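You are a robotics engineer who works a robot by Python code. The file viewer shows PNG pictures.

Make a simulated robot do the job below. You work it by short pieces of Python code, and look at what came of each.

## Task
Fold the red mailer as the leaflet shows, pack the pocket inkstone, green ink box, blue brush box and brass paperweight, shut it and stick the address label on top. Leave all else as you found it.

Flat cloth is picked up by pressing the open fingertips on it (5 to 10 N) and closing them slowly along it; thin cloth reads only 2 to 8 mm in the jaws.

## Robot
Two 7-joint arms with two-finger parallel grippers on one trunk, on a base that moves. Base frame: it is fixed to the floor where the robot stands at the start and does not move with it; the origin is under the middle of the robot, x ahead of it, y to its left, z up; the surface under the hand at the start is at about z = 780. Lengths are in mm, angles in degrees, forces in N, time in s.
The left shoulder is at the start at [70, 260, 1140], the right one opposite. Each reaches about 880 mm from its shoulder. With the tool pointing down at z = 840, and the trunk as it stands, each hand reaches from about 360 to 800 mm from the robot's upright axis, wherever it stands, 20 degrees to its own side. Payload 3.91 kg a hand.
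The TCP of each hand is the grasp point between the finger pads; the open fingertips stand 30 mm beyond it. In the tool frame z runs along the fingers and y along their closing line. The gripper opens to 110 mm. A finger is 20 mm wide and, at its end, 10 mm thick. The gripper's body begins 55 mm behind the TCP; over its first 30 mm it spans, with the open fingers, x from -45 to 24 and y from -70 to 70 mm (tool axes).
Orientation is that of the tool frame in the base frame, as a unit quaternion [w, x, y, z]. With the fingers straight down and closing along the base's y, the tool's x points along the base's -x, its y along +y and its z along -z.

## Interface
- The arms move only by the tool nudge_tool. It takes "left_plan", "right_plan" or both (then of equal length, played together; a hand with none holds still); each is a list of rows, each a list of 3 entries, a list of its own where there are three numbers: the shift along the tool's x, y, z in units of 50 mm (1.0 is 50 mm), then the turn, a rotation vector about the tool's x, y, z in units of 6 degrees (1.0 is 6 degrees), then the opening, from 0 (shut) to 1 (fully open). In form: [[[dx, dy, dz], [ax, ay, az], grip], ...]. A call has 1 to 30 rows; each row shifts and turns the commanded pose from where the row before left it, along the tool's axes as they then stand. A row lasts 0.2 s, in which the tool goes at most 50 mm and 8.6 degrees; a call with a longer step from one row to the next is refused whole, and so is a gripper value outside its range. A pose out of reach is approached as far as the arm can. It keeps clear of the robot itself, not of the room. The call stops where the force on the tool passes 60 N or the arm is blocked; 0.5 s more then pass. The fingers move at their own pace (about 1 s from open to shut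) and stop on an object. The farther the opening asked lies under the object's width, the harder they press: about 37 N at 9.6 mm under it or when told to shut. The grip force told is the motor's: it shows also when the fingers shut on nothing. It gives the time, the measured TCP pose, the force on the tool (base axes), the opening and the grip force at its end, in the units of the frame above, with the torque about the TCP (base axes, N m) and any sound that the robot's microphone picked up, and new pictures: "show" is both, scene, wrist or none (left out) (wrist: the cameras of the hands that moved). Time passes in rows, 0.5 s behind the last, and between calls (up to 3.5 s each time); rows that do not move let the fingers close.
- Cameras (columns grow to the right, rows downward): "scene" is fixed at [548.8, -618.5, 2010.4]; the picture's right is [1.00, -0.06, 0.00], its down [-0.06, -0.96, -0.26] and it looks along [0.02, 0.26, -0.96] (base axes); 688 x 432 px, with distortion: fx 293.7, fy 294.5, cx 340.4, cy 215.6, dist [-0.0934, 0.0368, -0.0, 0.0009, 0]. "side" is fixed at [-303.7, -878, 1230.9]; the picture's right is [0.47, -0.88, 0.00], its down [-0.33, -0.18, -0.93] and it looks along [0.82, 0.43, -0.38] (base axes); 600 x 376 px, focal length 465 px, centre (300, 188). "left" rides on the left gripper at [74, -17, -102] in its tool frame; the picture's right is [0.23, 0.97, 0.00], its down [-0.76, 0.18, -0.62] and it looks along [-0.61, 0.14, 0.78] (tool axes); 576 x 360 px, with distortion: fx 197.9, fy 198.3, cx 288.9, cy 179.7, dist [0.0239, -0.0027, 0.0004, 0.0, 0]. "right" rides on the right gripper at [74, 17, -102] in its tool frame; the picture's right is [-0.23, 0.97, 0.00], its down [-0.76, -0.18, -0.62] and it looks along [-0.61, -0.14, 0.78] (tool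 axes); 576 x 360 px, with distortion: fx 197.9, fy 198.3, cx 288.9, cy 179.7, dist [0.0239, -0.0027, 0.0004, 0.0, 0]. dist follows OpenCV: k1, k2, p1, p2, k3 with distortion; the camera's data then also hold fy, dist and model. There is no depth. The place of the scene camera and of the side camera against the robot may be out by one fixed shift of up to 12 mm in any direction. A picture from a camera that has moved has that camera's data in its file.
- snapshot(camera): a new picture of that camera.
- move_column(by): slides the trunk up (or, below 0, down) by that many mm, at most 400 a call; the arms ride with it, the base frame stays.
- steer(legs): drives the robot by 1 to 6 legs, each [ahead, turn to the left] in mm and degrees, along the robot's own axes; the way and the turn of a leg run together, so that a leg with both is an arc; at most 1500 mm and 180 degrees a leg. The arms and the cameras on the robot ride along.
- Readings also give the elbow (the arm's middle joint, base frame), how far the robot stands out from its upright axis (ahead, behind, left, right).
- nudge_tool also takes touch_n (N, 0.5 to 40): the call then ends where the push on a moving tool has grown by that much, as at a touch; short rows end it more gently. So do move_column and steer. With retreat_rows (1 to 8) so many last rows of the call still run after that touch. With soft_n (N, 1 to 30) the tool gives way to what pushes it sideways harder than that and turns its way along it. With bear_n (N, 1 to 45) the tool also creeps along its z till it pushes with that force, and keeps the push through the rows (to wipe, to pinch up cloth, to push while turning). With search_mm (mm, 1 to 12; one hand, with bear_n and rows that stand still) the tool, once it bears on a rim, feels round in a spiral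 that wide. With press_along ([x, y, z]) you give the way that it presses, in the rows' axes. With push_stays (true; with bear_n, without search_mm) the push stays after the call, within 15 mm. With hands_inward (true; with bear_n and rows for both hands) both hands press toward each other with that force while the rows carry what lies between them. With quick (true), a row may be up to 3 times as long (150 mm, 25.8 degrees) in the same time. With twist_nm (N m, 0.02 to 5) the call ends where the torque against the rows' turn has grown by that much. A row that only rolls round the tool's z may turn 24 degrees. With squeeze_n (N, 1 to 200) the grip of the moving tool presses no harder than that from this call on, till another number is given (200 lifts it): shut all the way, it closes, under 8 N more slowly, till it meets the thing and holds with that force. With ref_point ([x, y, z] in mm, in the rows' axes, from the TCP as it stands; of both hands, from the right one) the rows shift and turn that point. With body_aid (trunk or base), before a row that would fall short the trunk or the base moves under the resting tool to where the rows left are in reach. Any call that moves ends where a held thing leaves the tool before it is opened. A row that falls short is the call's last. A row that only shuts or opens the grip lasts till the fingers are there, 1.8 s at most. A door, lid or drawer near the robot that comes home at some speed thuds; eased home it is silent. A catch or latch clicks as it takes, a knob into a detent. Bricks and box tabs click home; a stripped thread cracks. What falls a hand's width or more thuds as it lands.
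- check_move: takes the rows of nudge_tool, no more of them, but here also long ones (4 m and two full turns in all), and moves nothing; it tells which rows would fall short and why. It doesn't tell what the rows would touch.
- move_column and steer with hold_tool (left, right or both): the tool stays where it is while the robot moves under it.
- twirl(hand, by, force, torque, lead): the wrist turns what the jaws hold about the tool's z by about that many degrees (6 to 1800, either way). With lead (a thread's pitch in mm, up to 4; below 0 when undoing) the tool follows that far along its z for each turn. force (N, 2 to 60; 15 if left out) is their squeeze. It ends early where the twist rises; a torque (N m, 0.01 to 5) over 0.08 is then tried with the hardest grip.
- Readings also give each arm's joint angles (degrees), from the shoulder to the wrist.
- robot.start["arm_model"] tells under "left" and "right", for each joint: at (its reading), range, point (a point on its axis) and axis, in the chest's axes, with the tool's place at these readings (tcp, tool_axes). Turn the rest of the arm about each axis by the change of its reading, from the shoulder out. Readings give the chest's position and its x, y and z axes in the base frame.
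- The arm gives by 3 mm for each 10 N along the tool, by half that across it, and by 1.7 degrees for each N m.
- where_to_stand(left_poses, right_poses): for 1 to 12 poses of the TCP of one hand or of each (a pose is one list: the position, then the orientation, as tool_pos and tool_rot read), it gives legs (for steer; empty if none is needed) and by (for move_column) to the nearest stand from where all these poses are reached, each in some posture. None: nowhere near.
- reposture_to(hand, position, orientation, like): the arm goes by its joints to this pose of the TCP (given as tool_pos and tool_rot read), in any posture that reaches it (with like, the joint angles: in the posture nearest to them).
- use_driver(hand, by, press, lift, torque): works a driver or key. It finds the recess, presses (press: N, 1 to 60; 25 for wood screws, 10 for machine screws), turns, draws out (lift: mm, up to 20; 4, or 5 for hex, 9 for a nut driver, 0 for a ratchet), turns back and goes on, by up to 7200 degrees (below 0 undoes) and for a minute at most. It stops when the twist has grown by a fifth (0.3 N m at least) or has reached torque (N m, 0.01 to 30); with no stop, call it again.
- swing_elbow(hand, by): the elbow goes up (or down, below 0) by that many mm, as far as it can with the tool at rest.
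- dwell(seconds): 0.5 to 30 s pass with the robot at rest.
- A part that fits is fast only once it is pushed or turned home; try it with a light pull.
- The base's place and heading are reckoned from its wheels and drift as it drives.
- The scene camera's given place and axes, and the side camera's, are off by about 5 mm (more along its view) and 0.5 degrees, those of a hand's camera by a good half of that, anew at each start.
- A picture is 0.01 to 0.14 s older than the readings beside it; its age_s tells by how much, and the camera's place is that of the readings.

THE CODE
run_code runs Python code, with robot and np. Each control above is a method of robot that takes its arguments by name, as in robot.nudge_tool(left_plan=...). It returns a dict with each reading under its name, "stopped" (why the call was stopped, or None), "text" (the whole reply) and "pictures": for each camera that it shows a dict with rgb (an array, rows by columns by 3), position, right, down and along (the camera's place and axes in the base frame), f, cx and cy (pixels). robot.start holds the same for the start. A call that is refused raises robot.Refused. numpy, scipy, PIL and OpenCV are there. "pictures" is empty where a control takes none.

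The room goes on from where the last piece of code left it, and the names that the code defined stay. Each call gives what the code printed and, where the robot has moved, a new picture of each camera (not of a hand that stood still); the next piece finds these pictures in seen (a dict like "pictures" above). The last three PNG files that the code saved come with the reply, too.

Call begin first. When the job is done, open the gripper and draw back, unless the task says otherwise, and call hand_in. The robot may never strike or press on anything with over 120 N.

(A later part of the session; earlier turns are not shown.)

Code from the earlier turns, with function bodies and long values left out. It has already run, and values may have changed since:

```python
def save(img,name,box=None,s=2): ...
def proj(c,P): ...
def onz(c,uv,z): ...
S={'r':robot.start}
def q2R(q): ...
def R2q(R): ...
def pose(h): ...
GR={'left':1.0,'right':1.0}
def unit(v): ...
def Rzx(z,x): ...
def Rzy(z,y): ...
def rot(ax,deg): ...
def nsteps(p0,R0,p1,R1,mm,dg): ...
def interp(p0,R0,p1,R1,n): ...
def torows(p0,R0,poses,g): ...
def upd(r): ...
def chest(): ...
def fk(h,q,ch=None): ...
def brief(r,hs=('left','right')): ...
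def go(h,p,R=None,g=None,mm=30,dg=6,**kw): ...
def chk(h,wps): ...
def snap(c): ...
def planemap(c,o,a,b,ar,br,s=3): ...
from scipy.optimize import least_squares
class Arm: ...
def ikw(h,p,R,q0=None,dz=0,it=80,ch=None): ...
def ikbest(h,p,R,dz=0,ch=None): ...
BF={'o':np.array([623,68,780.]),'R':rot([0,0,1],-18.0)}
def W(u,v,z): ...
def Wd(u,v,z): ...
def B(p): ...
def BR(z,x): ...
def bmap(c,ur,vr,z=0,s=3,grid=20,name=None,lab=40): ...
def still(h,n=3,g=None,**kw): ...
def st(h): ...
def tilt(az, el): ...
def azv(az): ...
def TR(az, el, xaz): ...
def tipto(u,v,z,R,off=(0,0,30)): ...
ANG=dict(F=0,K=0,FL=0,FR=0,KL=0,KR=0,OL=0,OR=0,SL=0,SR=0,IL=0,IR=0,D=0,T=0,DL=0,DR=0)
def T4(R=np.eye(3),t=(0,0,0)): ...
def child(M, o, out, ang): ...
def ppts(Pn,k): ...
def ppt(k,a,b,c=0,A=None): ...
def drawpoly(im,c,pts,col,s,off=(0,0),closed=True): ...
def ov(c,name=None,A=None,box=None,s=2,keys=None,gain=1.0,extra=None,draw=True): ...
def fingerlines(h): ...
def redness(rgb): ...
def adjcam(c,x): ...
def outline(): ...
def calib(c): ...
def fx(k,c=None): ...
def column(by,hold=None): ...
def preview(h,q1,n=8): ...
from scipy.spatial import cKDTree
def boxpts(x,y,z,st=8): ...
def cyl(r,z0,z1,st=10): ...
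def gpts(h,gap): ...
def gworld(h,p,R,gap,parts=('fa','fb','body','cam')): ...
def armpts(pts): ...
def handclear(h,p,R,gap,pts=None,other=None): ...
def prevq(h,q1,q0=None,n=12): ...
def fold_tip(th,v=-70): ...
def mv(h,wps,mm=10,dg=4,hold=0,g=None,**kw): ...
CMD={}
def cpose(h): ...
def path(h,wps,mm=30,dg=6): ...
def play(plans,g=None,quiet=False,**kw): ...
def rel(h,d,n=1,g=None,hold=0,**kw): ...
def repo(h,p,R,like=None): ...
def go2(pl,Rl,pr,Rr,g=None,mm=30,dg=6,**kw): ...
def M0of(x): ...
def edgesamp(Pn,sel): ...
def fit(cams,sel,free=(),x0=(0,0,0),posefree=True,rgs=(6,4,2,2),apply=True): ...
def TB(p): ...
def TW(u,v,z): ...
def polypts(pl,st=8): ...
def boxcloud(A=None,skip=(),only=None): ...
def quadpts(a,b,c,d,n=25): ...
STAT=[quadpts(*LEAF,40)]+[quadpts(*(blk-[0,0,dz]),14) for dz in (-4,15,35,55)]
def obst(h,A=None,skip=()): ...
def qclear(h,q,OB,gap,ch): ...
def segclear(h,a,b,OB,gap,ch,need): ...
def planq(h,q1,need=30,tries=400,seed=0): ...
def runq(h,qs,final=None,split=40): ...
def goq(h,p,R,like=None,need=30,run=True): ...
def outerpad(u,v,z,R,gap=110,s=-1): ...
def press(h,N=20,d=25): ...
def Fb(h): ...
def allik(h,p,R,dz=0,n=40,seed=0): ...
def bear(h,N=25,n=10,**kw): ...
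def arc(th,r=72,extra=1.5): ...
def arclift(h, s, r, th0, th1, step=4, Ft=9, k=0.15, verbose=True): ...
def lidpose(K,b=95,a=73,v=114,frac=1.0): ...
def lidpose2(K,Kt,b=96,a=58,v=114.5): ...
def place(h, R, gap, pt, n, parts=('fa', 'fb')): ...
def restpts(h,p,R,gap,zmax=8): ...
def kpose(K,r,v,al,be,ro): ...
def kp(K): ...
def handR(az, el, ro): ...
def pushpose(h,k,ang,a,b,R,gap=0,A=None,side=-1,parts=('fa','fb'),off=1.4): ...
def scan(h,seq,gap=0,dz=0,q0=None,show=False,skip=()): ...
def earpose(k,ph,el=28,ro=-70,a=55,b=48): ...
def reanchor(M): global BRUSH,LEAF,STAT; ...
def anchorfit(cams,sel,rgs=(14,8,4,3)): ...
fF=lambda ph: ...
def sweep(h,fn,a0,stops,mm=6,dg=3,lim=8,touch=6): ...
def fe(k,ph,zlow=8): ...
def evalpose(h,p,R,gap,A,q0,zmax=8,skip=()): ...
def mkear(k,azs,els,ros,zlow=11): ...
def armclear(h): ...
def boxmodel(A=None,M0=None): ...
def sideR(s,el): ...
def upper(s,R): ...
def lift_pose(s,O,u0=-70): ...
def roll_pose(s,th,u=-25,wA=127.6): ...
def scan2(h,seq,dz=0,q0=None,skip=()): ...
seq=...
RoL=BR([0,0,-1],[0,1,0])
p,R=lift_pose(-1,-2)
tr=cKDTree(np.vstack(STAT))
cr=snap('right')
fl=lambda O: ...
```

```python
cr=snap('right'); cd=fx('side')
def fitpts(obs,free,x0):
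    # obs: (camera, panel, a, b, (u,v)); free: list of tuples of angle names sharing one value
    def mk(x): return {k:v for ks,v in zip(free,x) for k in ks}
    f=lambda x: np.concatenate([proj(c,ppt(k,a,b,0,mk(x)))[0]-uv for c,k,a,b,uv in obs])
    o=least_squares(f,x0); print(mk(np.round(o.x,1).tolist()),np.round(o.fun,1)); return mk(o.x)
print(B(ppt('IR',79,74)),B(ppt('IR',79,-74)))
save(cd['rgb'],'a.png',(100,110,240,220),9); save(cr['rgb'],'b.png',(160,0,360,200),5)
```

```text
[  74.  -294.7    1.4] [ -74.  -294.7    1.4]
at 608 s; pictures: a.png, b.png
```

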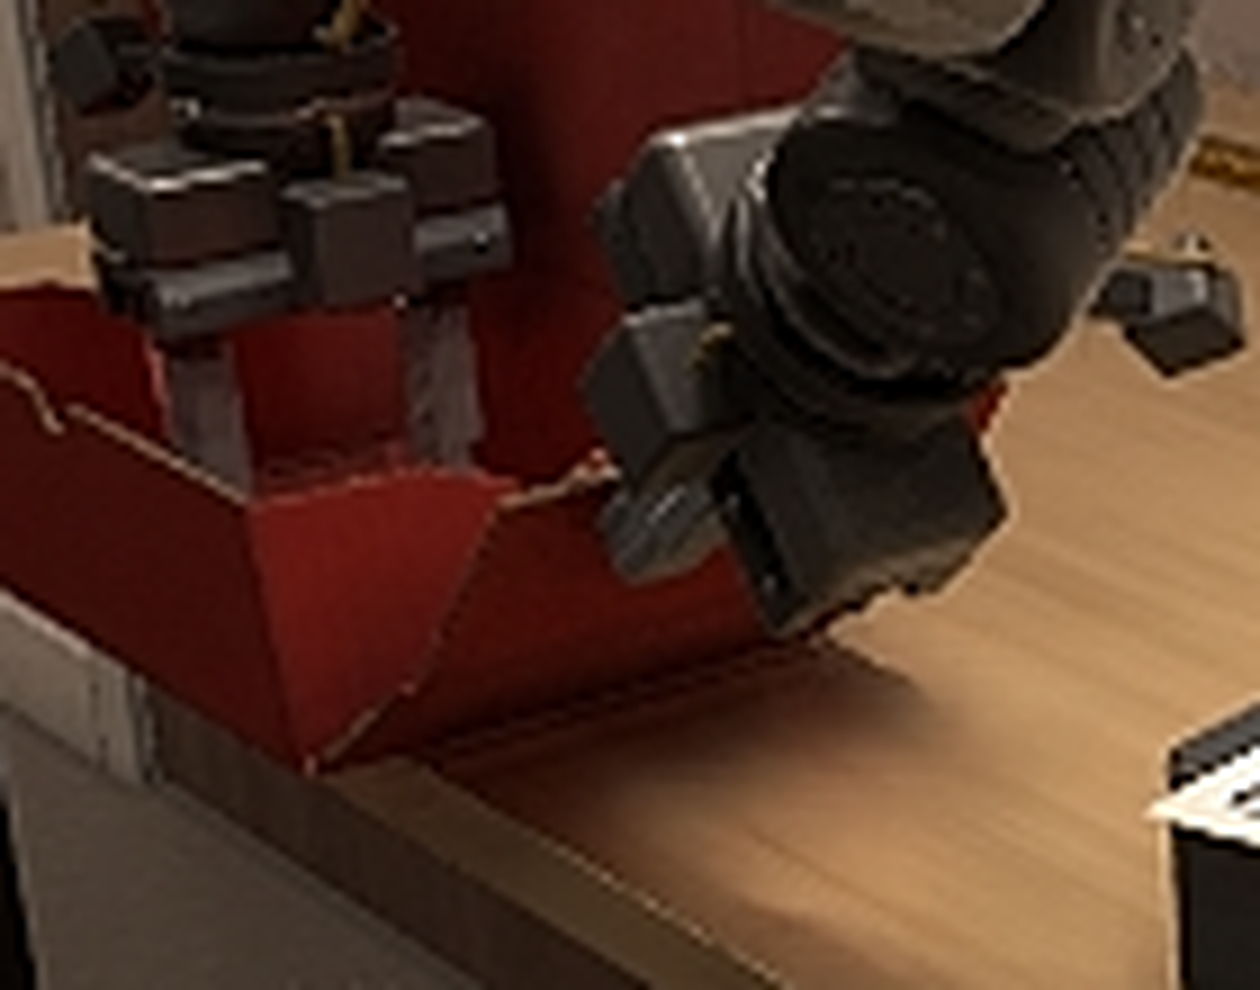

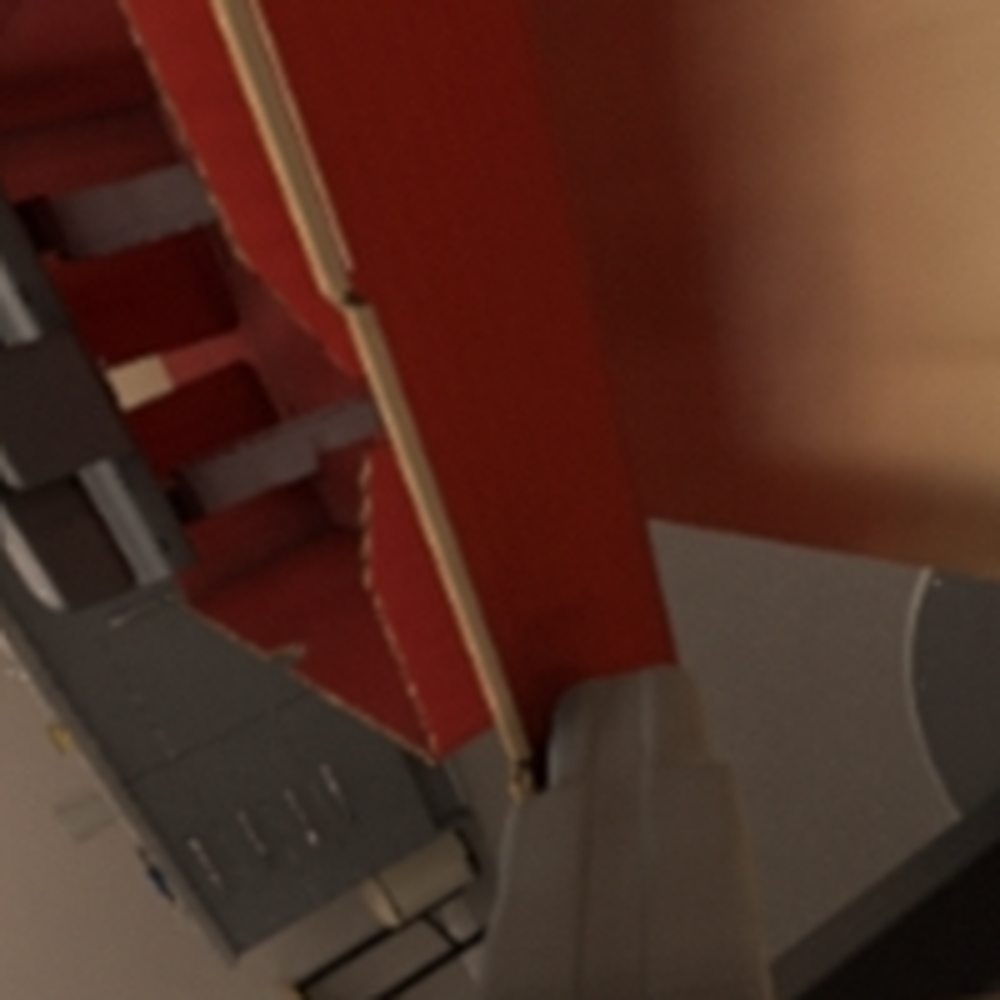

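```python
A=fitpts([(cd,'IR',79,-74,np.array([155.1,165.4])),(cd,'OR',83.5,-81,np.array([145.1,186.1]))],[('OR',),('SR','IR')],[30,10])
M=boxmodel(A)['IR'][0]; p,R=pose('right'); up=upper(-1,R); G=gworld('right',p,R,0,(up,)); L=(G-M[:3,3])@M[:3,:3]; print(np.round(L[L[:,2].argmax()],1))
ov(cr,'a.png',A,gain=1.3);
```

```text
{'OR': 32.6, 'SR': 8.2, 'IR': 8.2} [-1.1  0.6 -2.5  0.8]
[ 86.  -23.1   0.8]
at 608 s; pictures: a.png
```

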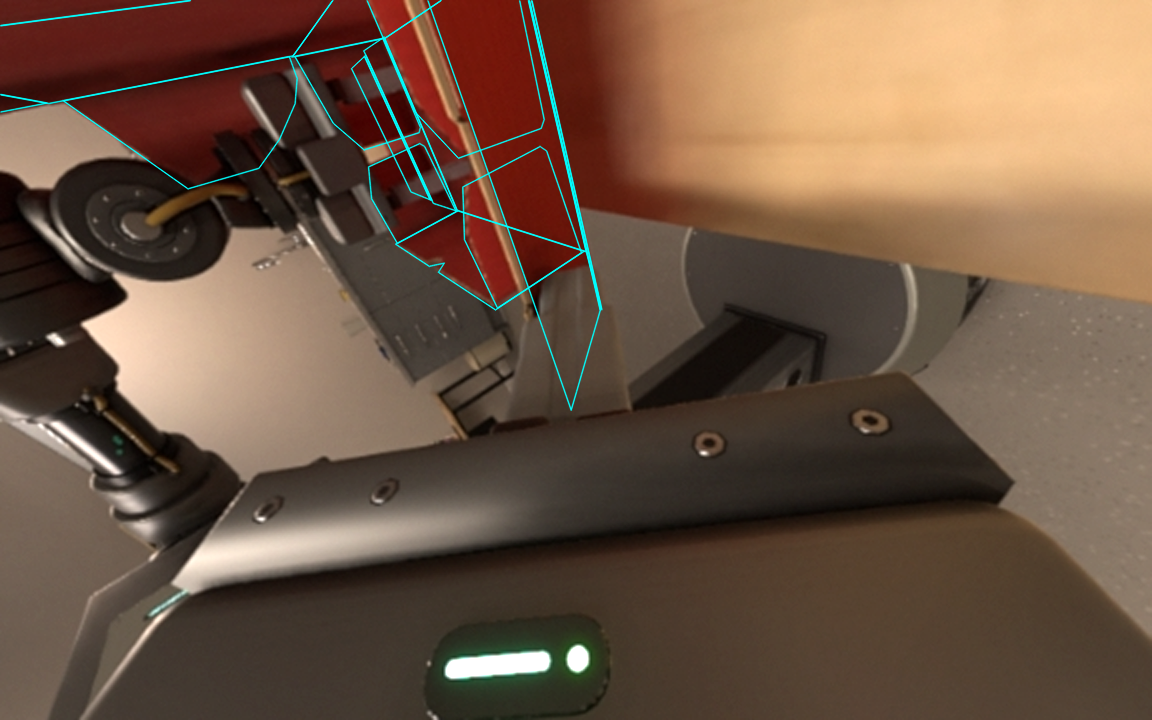

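```python
a=sweep('right',fl,40,(50,60,70,80,90),touch=None,lim=7,mm=7)
cr=snap('right'); cd=fx('side'); A={'OR':84,'SR':7,'IR':7}
ov(cr,'a.png',A,gain=1.3); ov(cd,'b.png',A,box=(70,50,270,230),s=6,draw=False); ov(snap('left'),'c.png',A,draw=False);
```

```text
r tip [ -26.  -227.8  107.6] err [-1.   0.5  1.1] 0.4 F [-0.2 -0.6 -0.9] Fo [ 1.5  2.3 29.4] gap 0.0 
r tip [ -26.7 -206.5  119.6] err [-1.6 -1.3  0.9] 0.2 F [ 0.  -1.4  0.3] Fo [ 1.   2.6 29.5] gap 0.0 
r tip [ -26.3 -179.5  125.6] err [-1.   1.   0.1] 0.5 F [-0.2 -0.9  0.3] Fo [ 0.8  2.3 29.4] gap 0.0 
r tip [ -27.5 -154.9  129.1] err [-2.4  0.8  1.5] 0.1 F [-0.2 -0.6  0.6] Fo [ 1.1  2.2 29.7] gap 0.0 
r tip [ -26.8 -131.2  127.8] err [-1.8  0.4  0.1] 0.2 F [ 0.4 -0.9  0.5] Fo [ 0.8  2.5 29.8] gap 0.0
at 616 s; pictures: scene, right, side, a.png, b.png, c.png
```

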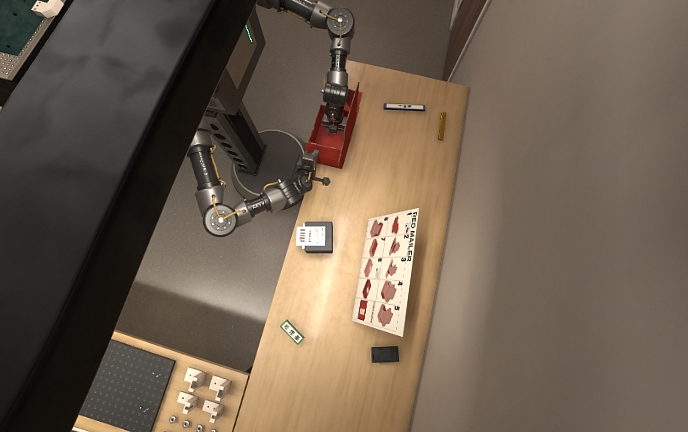

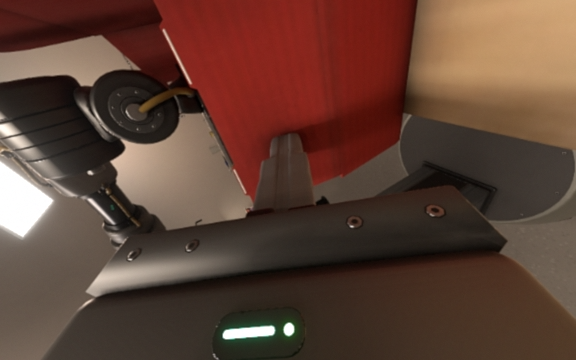

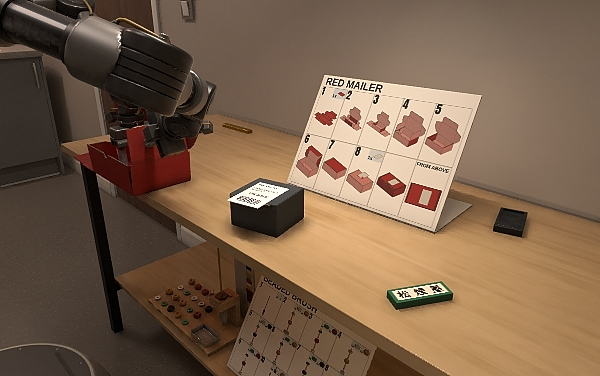

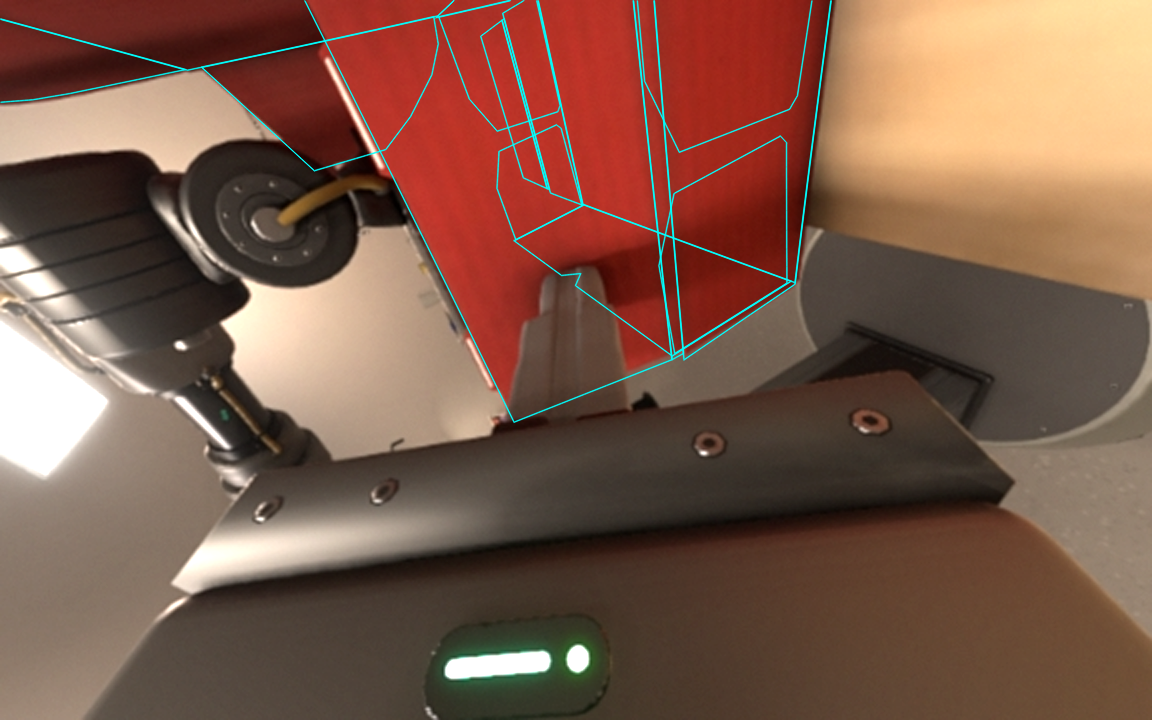

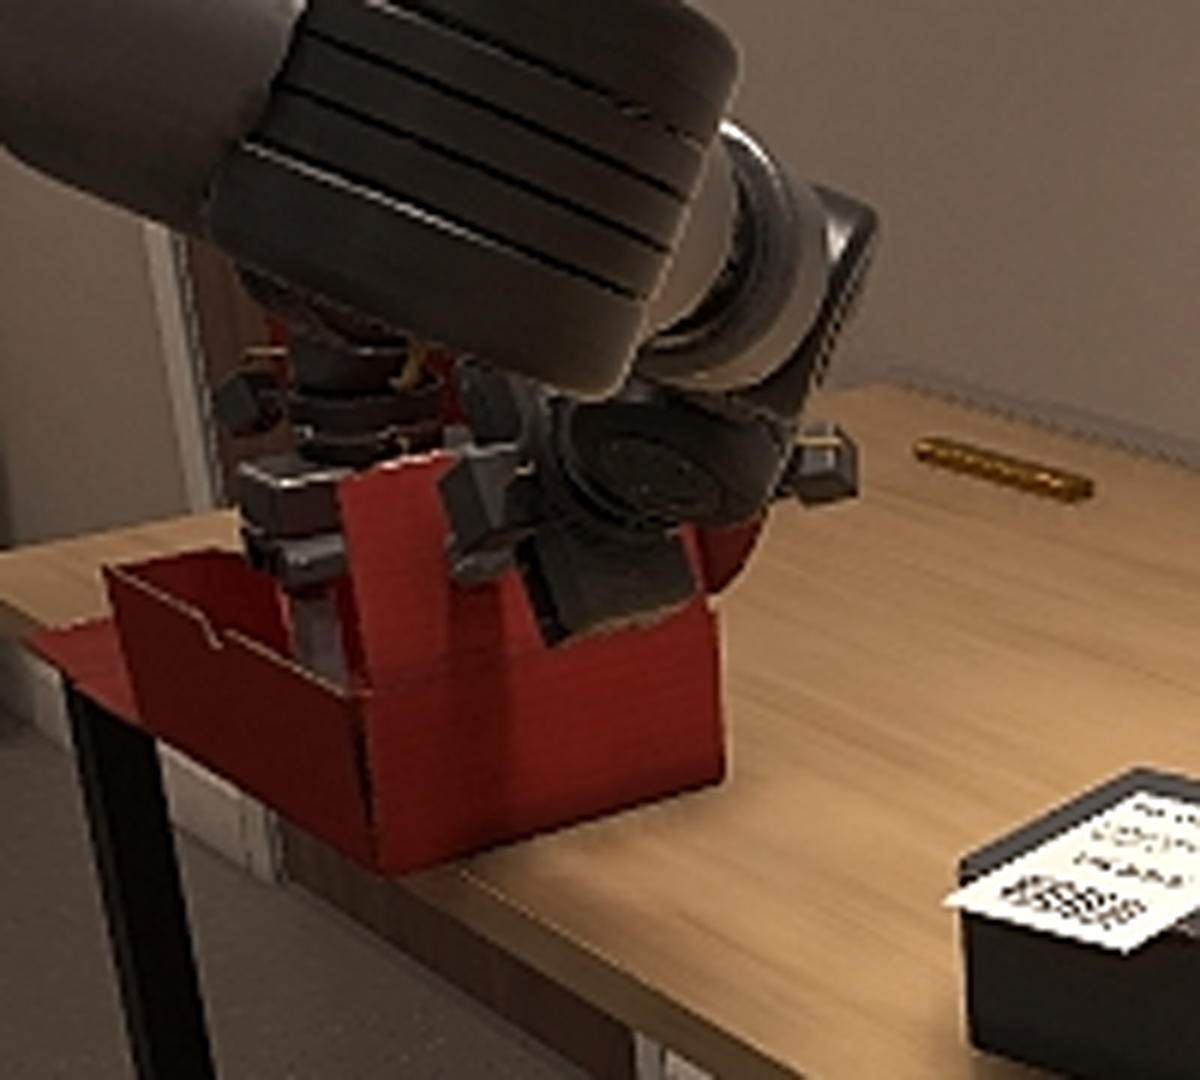

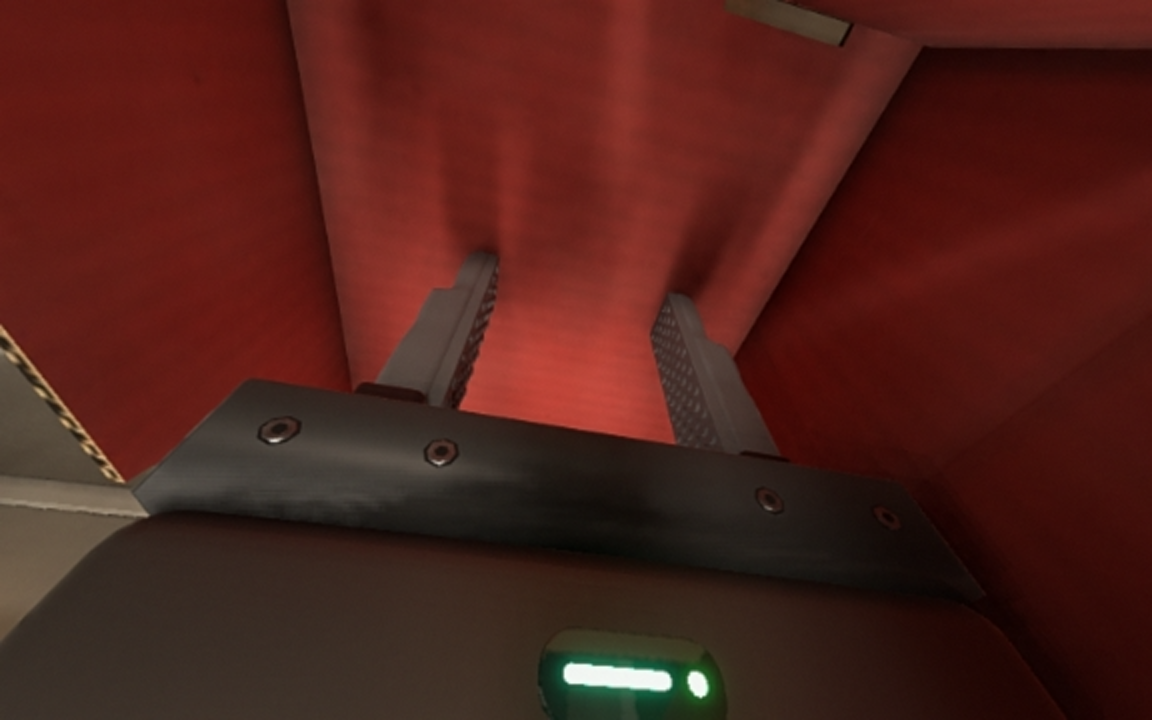

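```python
import inspect
print(ANG, GR)
st('left'); st('right')
```

```text
{'F': 85.79923609827325, 'K': 88.8902044254504, 'FL': 93, 'FR': 93, 'KL': 93, 'KR': 93, 'OL': 0, 'OR': 0, 'SL': 0, 'SR': 0, 'IL': 0, 'IR': 0, 'D': 0, 'T': 0, 'DL': 68, 'DR': 0} {'left': 0.55, 'right': 0.0}
left B [ 6.8 31.7 34. ] z [ 0.002 -0.001 -1.   ] x [-0.01   1.    -0.001] F [ 0.8  2.5 29.8] gap 59.8
right B [ -26.8 -157.7  141.8] z [-0.001  0.884 -0.467] x [1.    0.002 0.002] F [ 0.4 -0.9  0.5] gap 0.0
at 616 s; pictures: none, as the robot has not moved
```

```python
ANG['OR']=84; ANG['SR']=4; ANG['IR']=4
cs=snap('side'); cc=snap('scene'); cr=snap('right')
ov(fx('side'),'a.png',box=(30,20,330,240),s=3,draw=False)
ov(fx('scene'),'b.png',box=(280,70,390,220),s=5)
ov(cr,'c.png',s=2,keys=['OR','SR','IR','base'])
for th in range(90,271,15):
    p,R,G,A=roll_pose(-1,th); print(th,np.round(B(p)),np.round(B(p+R[:,2]*30)),round(G))
```

```text
90 [ -25. -158.  142.] [ -25. -132.  128.] 0
105 [ -25. -151.  135.] [ -25. -126.  118.] 22
120 [ -25. -143.  129.] [ -25. -120.  110.] 38
135 [ -25. -134.  124.] [ -25. -113.  103.] 50
150 [ -25. -128.  116.] [ -25. -109.   94.] 62
165 [ -25. -120.  110.] [ -25. -103.   86.] 60
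180 [ -25. -117.  102.] [ -25. -102.   76.] 60
195 [ -25. -115.   94.] [ -25. -102.   67.] 56
210 [ -25. -114.   86.] [ -25. -104.   58.] 51
225 [ -25. -114.   79.] [ -25. -106.   50.] 44
240 [ -25. -115.   73.] [ -25. -111.   43.] 34
255 [ -25. -118.   68.] [ -25. -116.   38.] 23
270 [ -25. -122.   65.] [ -25. -122.   35.] 10
at 616 s; pictures: a.png, b.png, c.png
```

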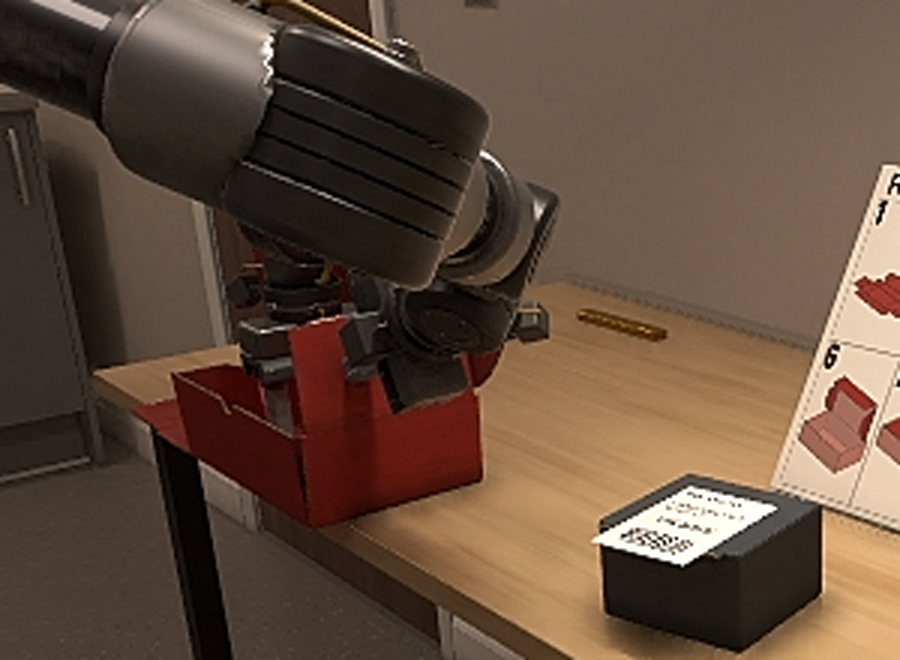

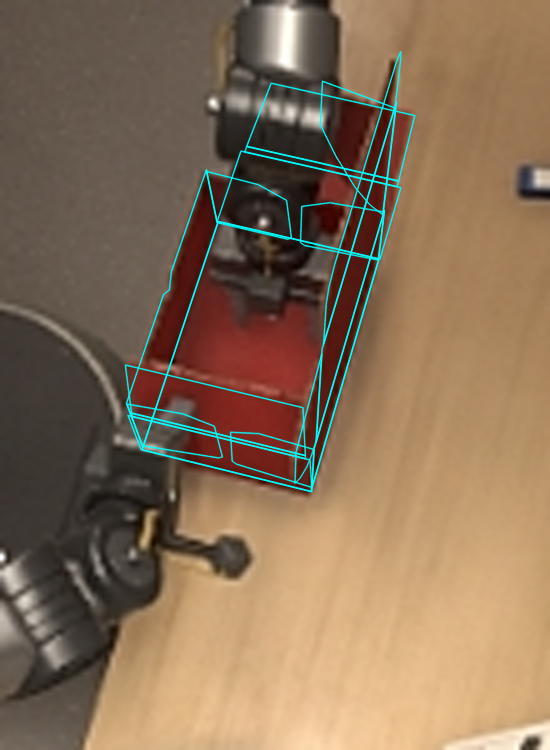

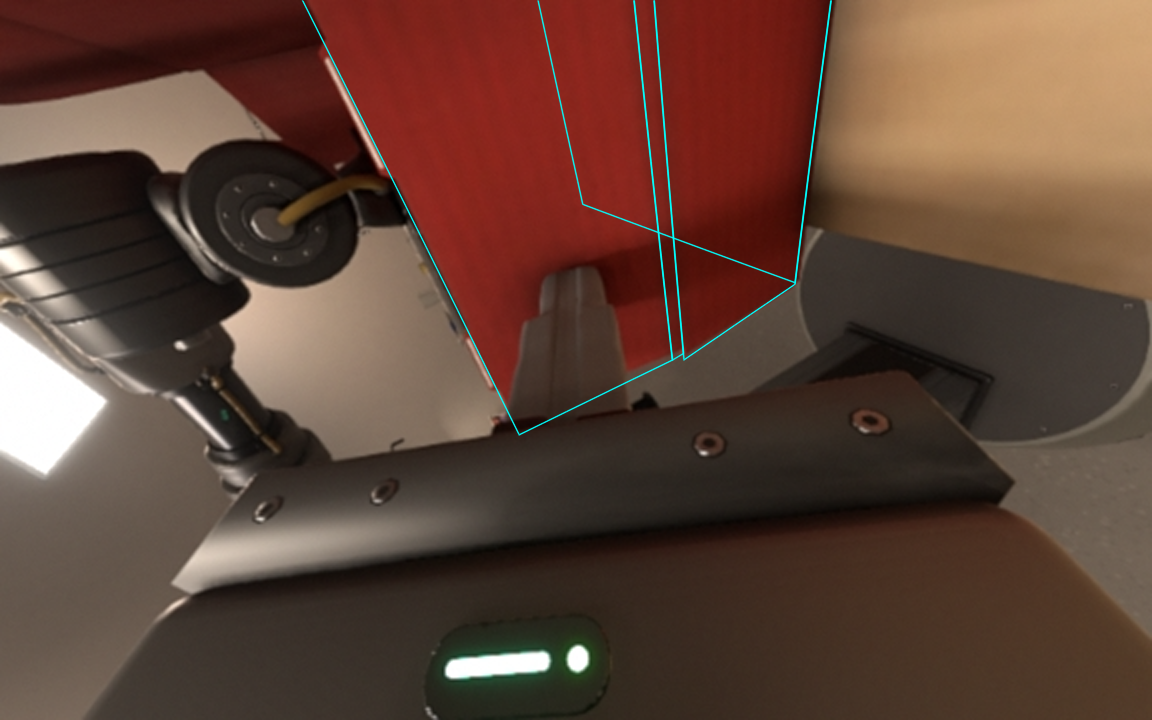

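```python
def roll(s,t0,t1,step=4,hold=3,**kw):
    h='left' if s>0 else 'right'
    ths=np.linspace(t0,t1,max(2,int(abs(t1-t0)/step)+1))[1:]
    L=[roll_pose(s,t,**kw) for t in ths]; L+= [L[-1]]*hold
    r=play({h:[(l[0],l[1]) for l in L]},g={h:[min(1,l[2]/110) for l in L]},quiet=True)
    p,R=pose(h); o='left' if h=='right' else 'right'
    extra=[l for l in r['text'].split('\n') if any(w in l for w in ('sound','heard','click','thud','short','microph'))]
    print(t1,'err',np.round(B(p)-B(L[-1][0]),1),'F',np.round(Fb(h),1),'Fo',np.round(Fb(o),1),'gap',r[h+'_finger_gap'],'grip',r.get(h+'_grip_force'),extra or '')
    return L[-1][3]
t=90
for t1 in [105,120,135,150,165]:
    A=roll(-1,t,t1); t=t1
    if np.linalg.norm(Fb('right'))>14 or S['r']['stopped']: break
print(t)
ov(fx('side'),'a.png',A=A,box=(30,20,330,240),s=3,draw=False)
ov(fx('scene'),'b.png',A=A,box=(280,70,390,220),s=5,keys=['OR','SR','IR','base'])
ov(snap('right'),'c.png',A=A,s=2,keys=['OR','SR','IR','base'])
```

```text
105 err [-0.2  0.4 -0.1] F [-0.3 -0.   1.1] Fo [ 1.7  1.3 29.7] gap 22.4 grip None 
120 err [-0.9 -0.3  1. ] F [ 0.5 -1.   2. ] Fo [ 1.   2.1 28.5] gap 38.5 grip None 
135 err [-0.1  0.1  1.9] F [-1.6 -0.6  1.6] Fo [ 1.9  2.  28.1] gap 50.1 grip None 
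150 err [ 0.4 -0.4  1.3] F [-0.3 -0.5  3.1] Fo [ 0.5  1.8 28.3] gap 62.0 grip None 
165 err [-1.7  0.6  0.7] F [ 1.9 -2.   2. ] Fo [ 1.2  2.3 28.6] gap 59.7 grip None 
165
at 622 s; pictures: scene, right, side, a.png, b.png, c.png
```

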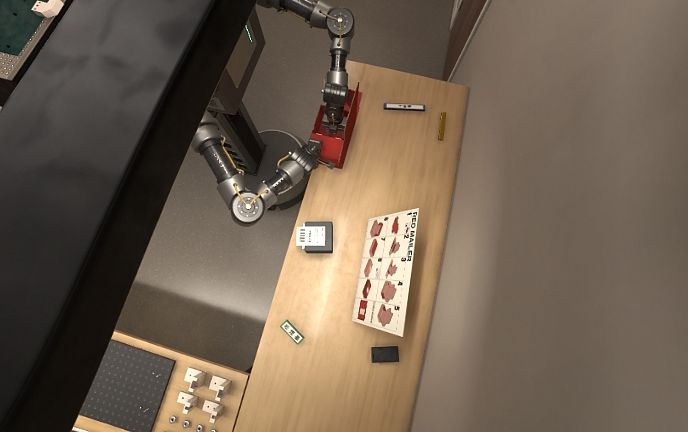

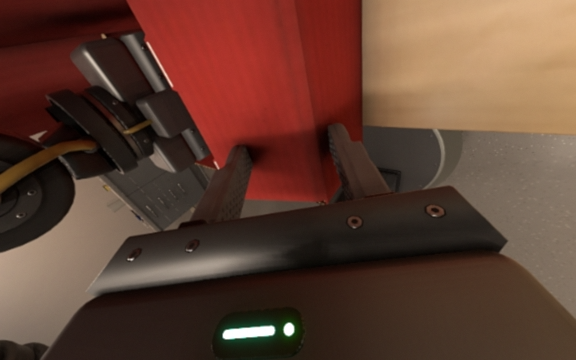

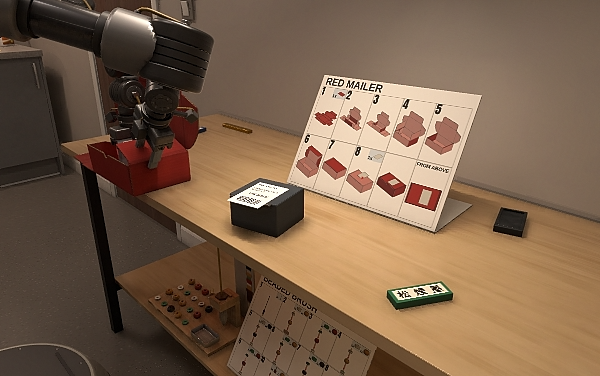

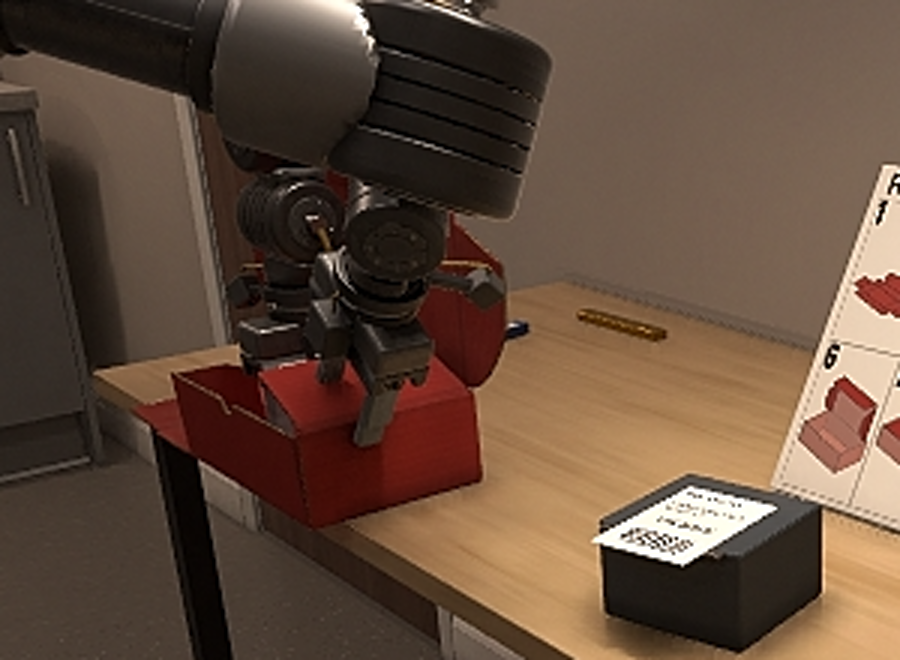

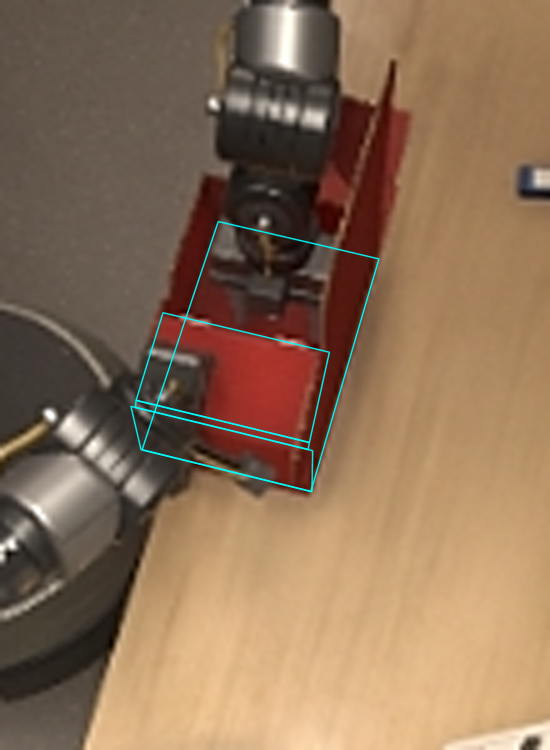

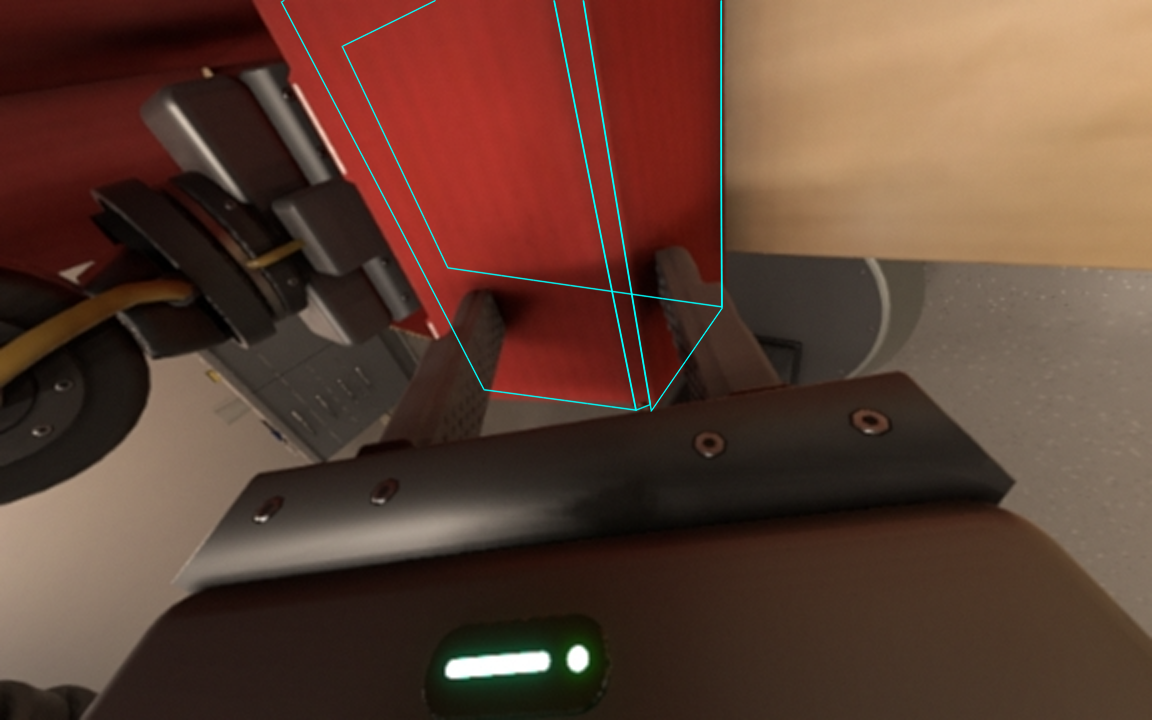

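```python
print([k for k in S['r'].keys()])
for t1 in [177,189,201,213,225]:
    A=roll(-1,t,t1); t=t1
    if np.linalg.norm(Fb('right'))>14 or S['r']['stopped']: break
print(t)
ov(fx('side'),'a.png',A=A,box=(30,20,330,240),s=3,draw=False)
ov(fx('scene'),'b.png',A=A,box=(280,70,390,220),s=5,draw=False)
ov(snap('right'),'c.png',A=A,s=2,keys=['OR','SR','IR','base'])
```

```text
['stopped', 'text', 't', 'left_tool_pos', 'left_tool_rot', 'left_wrist_force', 'left_mean force', 'left_still pressing with', 'left_moment', 'left_finger_gap', 'left_gripper_force', 'left_joint angles', 'left_elbow', 'right_tool_pos', 'right_tool_rot', 'right_wrist_force', 'right_mean force', 'right_moment', 'right_finger_gap', 'right_gripper_force', 'right_joint angles', 'right_elbow', "right joints allow a turn about the tool's z of", 'trunk travel left (down, up)', 'robot x, y, heading', 'stands out', 'chest position', 'chest axes', 'pictures']
177 err [-1.1 -0.9  2.5] F [ 1.5 -0.3  1.9] Fo [ 2.   2.1 29. ] gap 59.8 grip None 
189 err [-0.3  0.5  2.4] F [ 1.3 -2.   3.2] Fo [ 1.4  2.2 30.3] gap 58.2 grip None 
201 err [-0.9  0.3  0. ] F [-0.3 -0.2  2.5] Fo [ 1.5  1.5 28.8] gap 54.8 grip None 
213 err [-1.1 -0.4  2.7] F [-0.8 -3.   2.9] Fo [ 2.7  2.  28.4] gap 49.4 grip None 
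225 err [0.2 1.6 1.8] F [ 0.5 -0.2  1. ] Fo [ 1.5  1.1 29.5] gap 46.2 grip None 
225
at 629 s; pictures: scene, right, side, a.png, b.png, c.png
```

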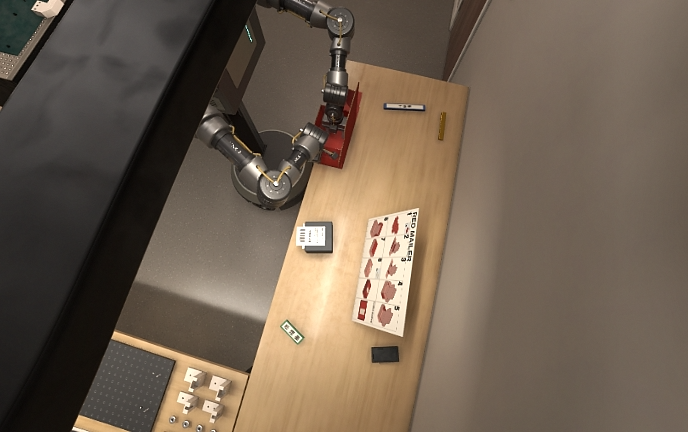

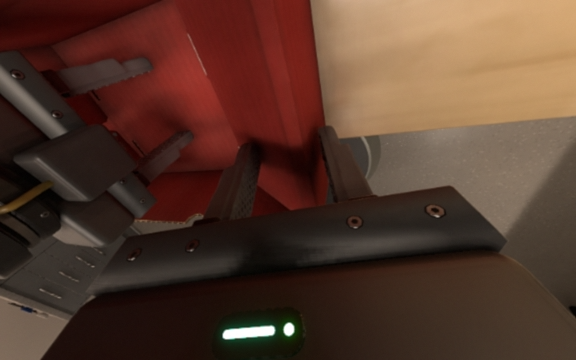

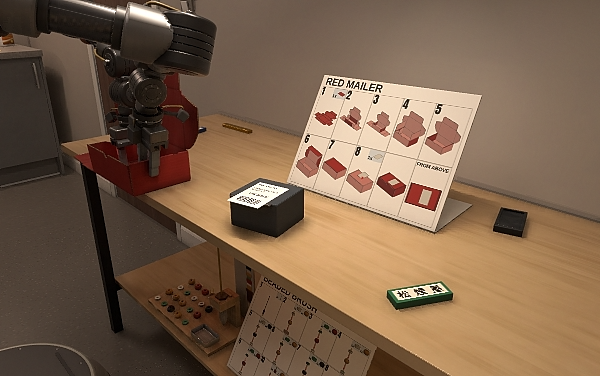

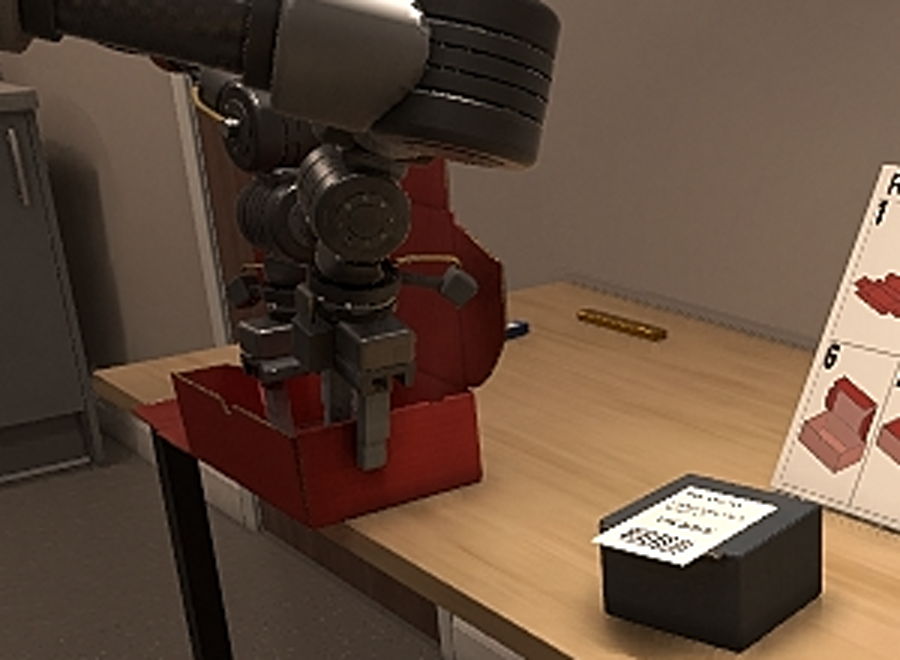

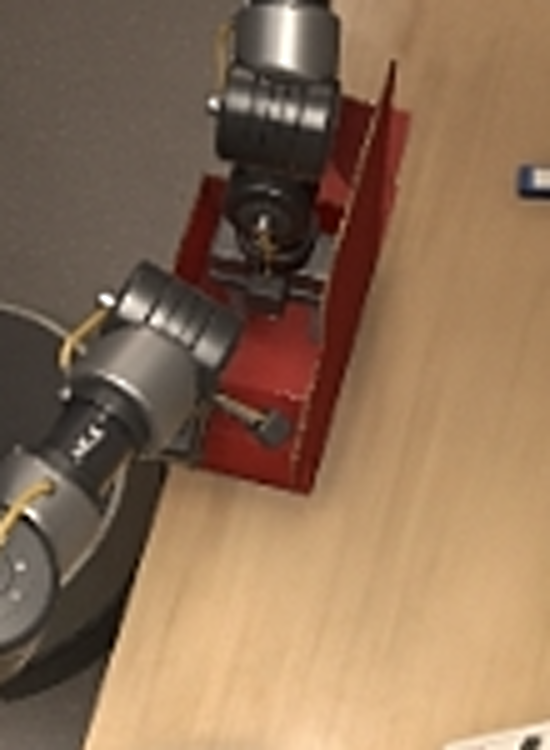

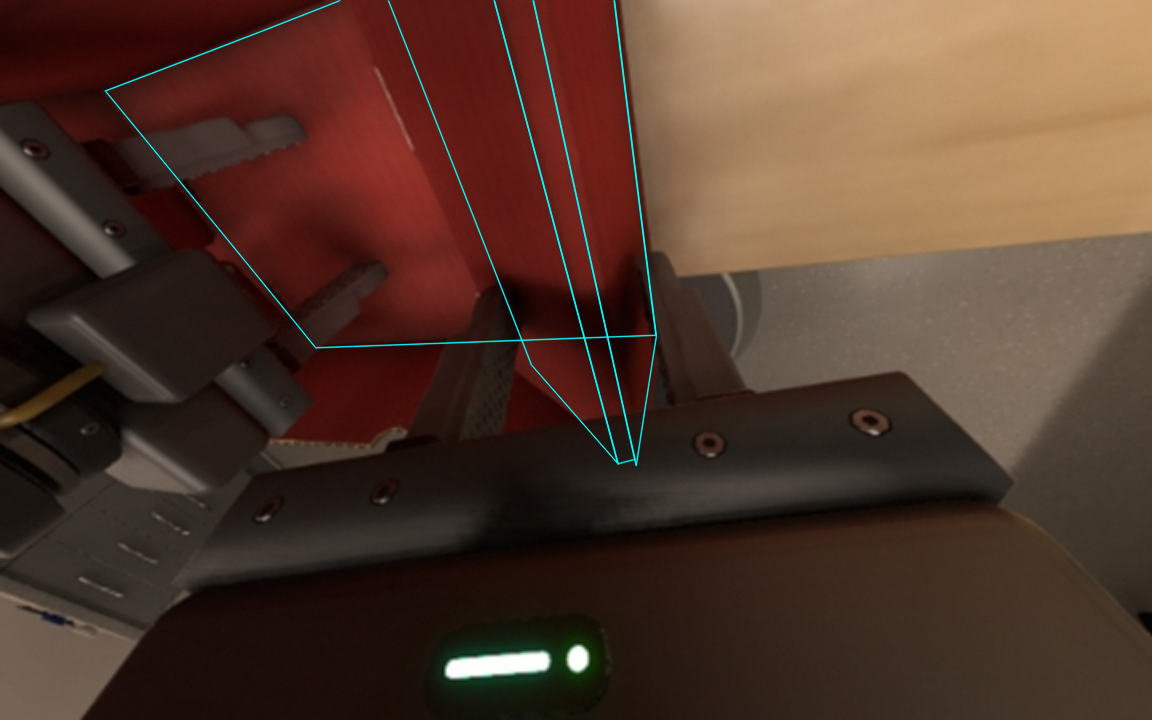

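```python
print(S['r']['right_gripper_force'])
for t1 in [235,245,255]:
    A=roll(-1,t,t1,step=3,hold=4); t=t1; print('  grip',S['r']['right_gripper_force'])
    if np.linalg.norm(Fb('right'))>14 or S['r']['stopped']: break
print(t)
ov(fx('side'),'a.png',A=A,box=(30,20,330,240),s=3,draw=False)
ov(snap('left'),'b.png',A=A,s=2,draw=False,gain=1.5)
ov(snap('right'),'c.png',A=A,s=2,keys=['OR','SR','IR','base'],gain=1.5)
```

```text
0.9
235 err [-1.5 -0.   2.6] F [ 1.2 -0.6  2.7] Fo [ 1.2  0.8 28.2] gap 38.1 grip None 
  grip 2.3
STOP stopped in row 5 (right hand): the held thing left the tool; the commanded pose is now the measured one
245 err [-0.5  0.4  2.5] F [-1.  -2.1  1.1] Fo [ 1.6  2.2 29.2] gap 30.6 grip None 
  grip 3.0
245
at 633 s; pictures: scene, right, side, a.png, b.png, c.png
```

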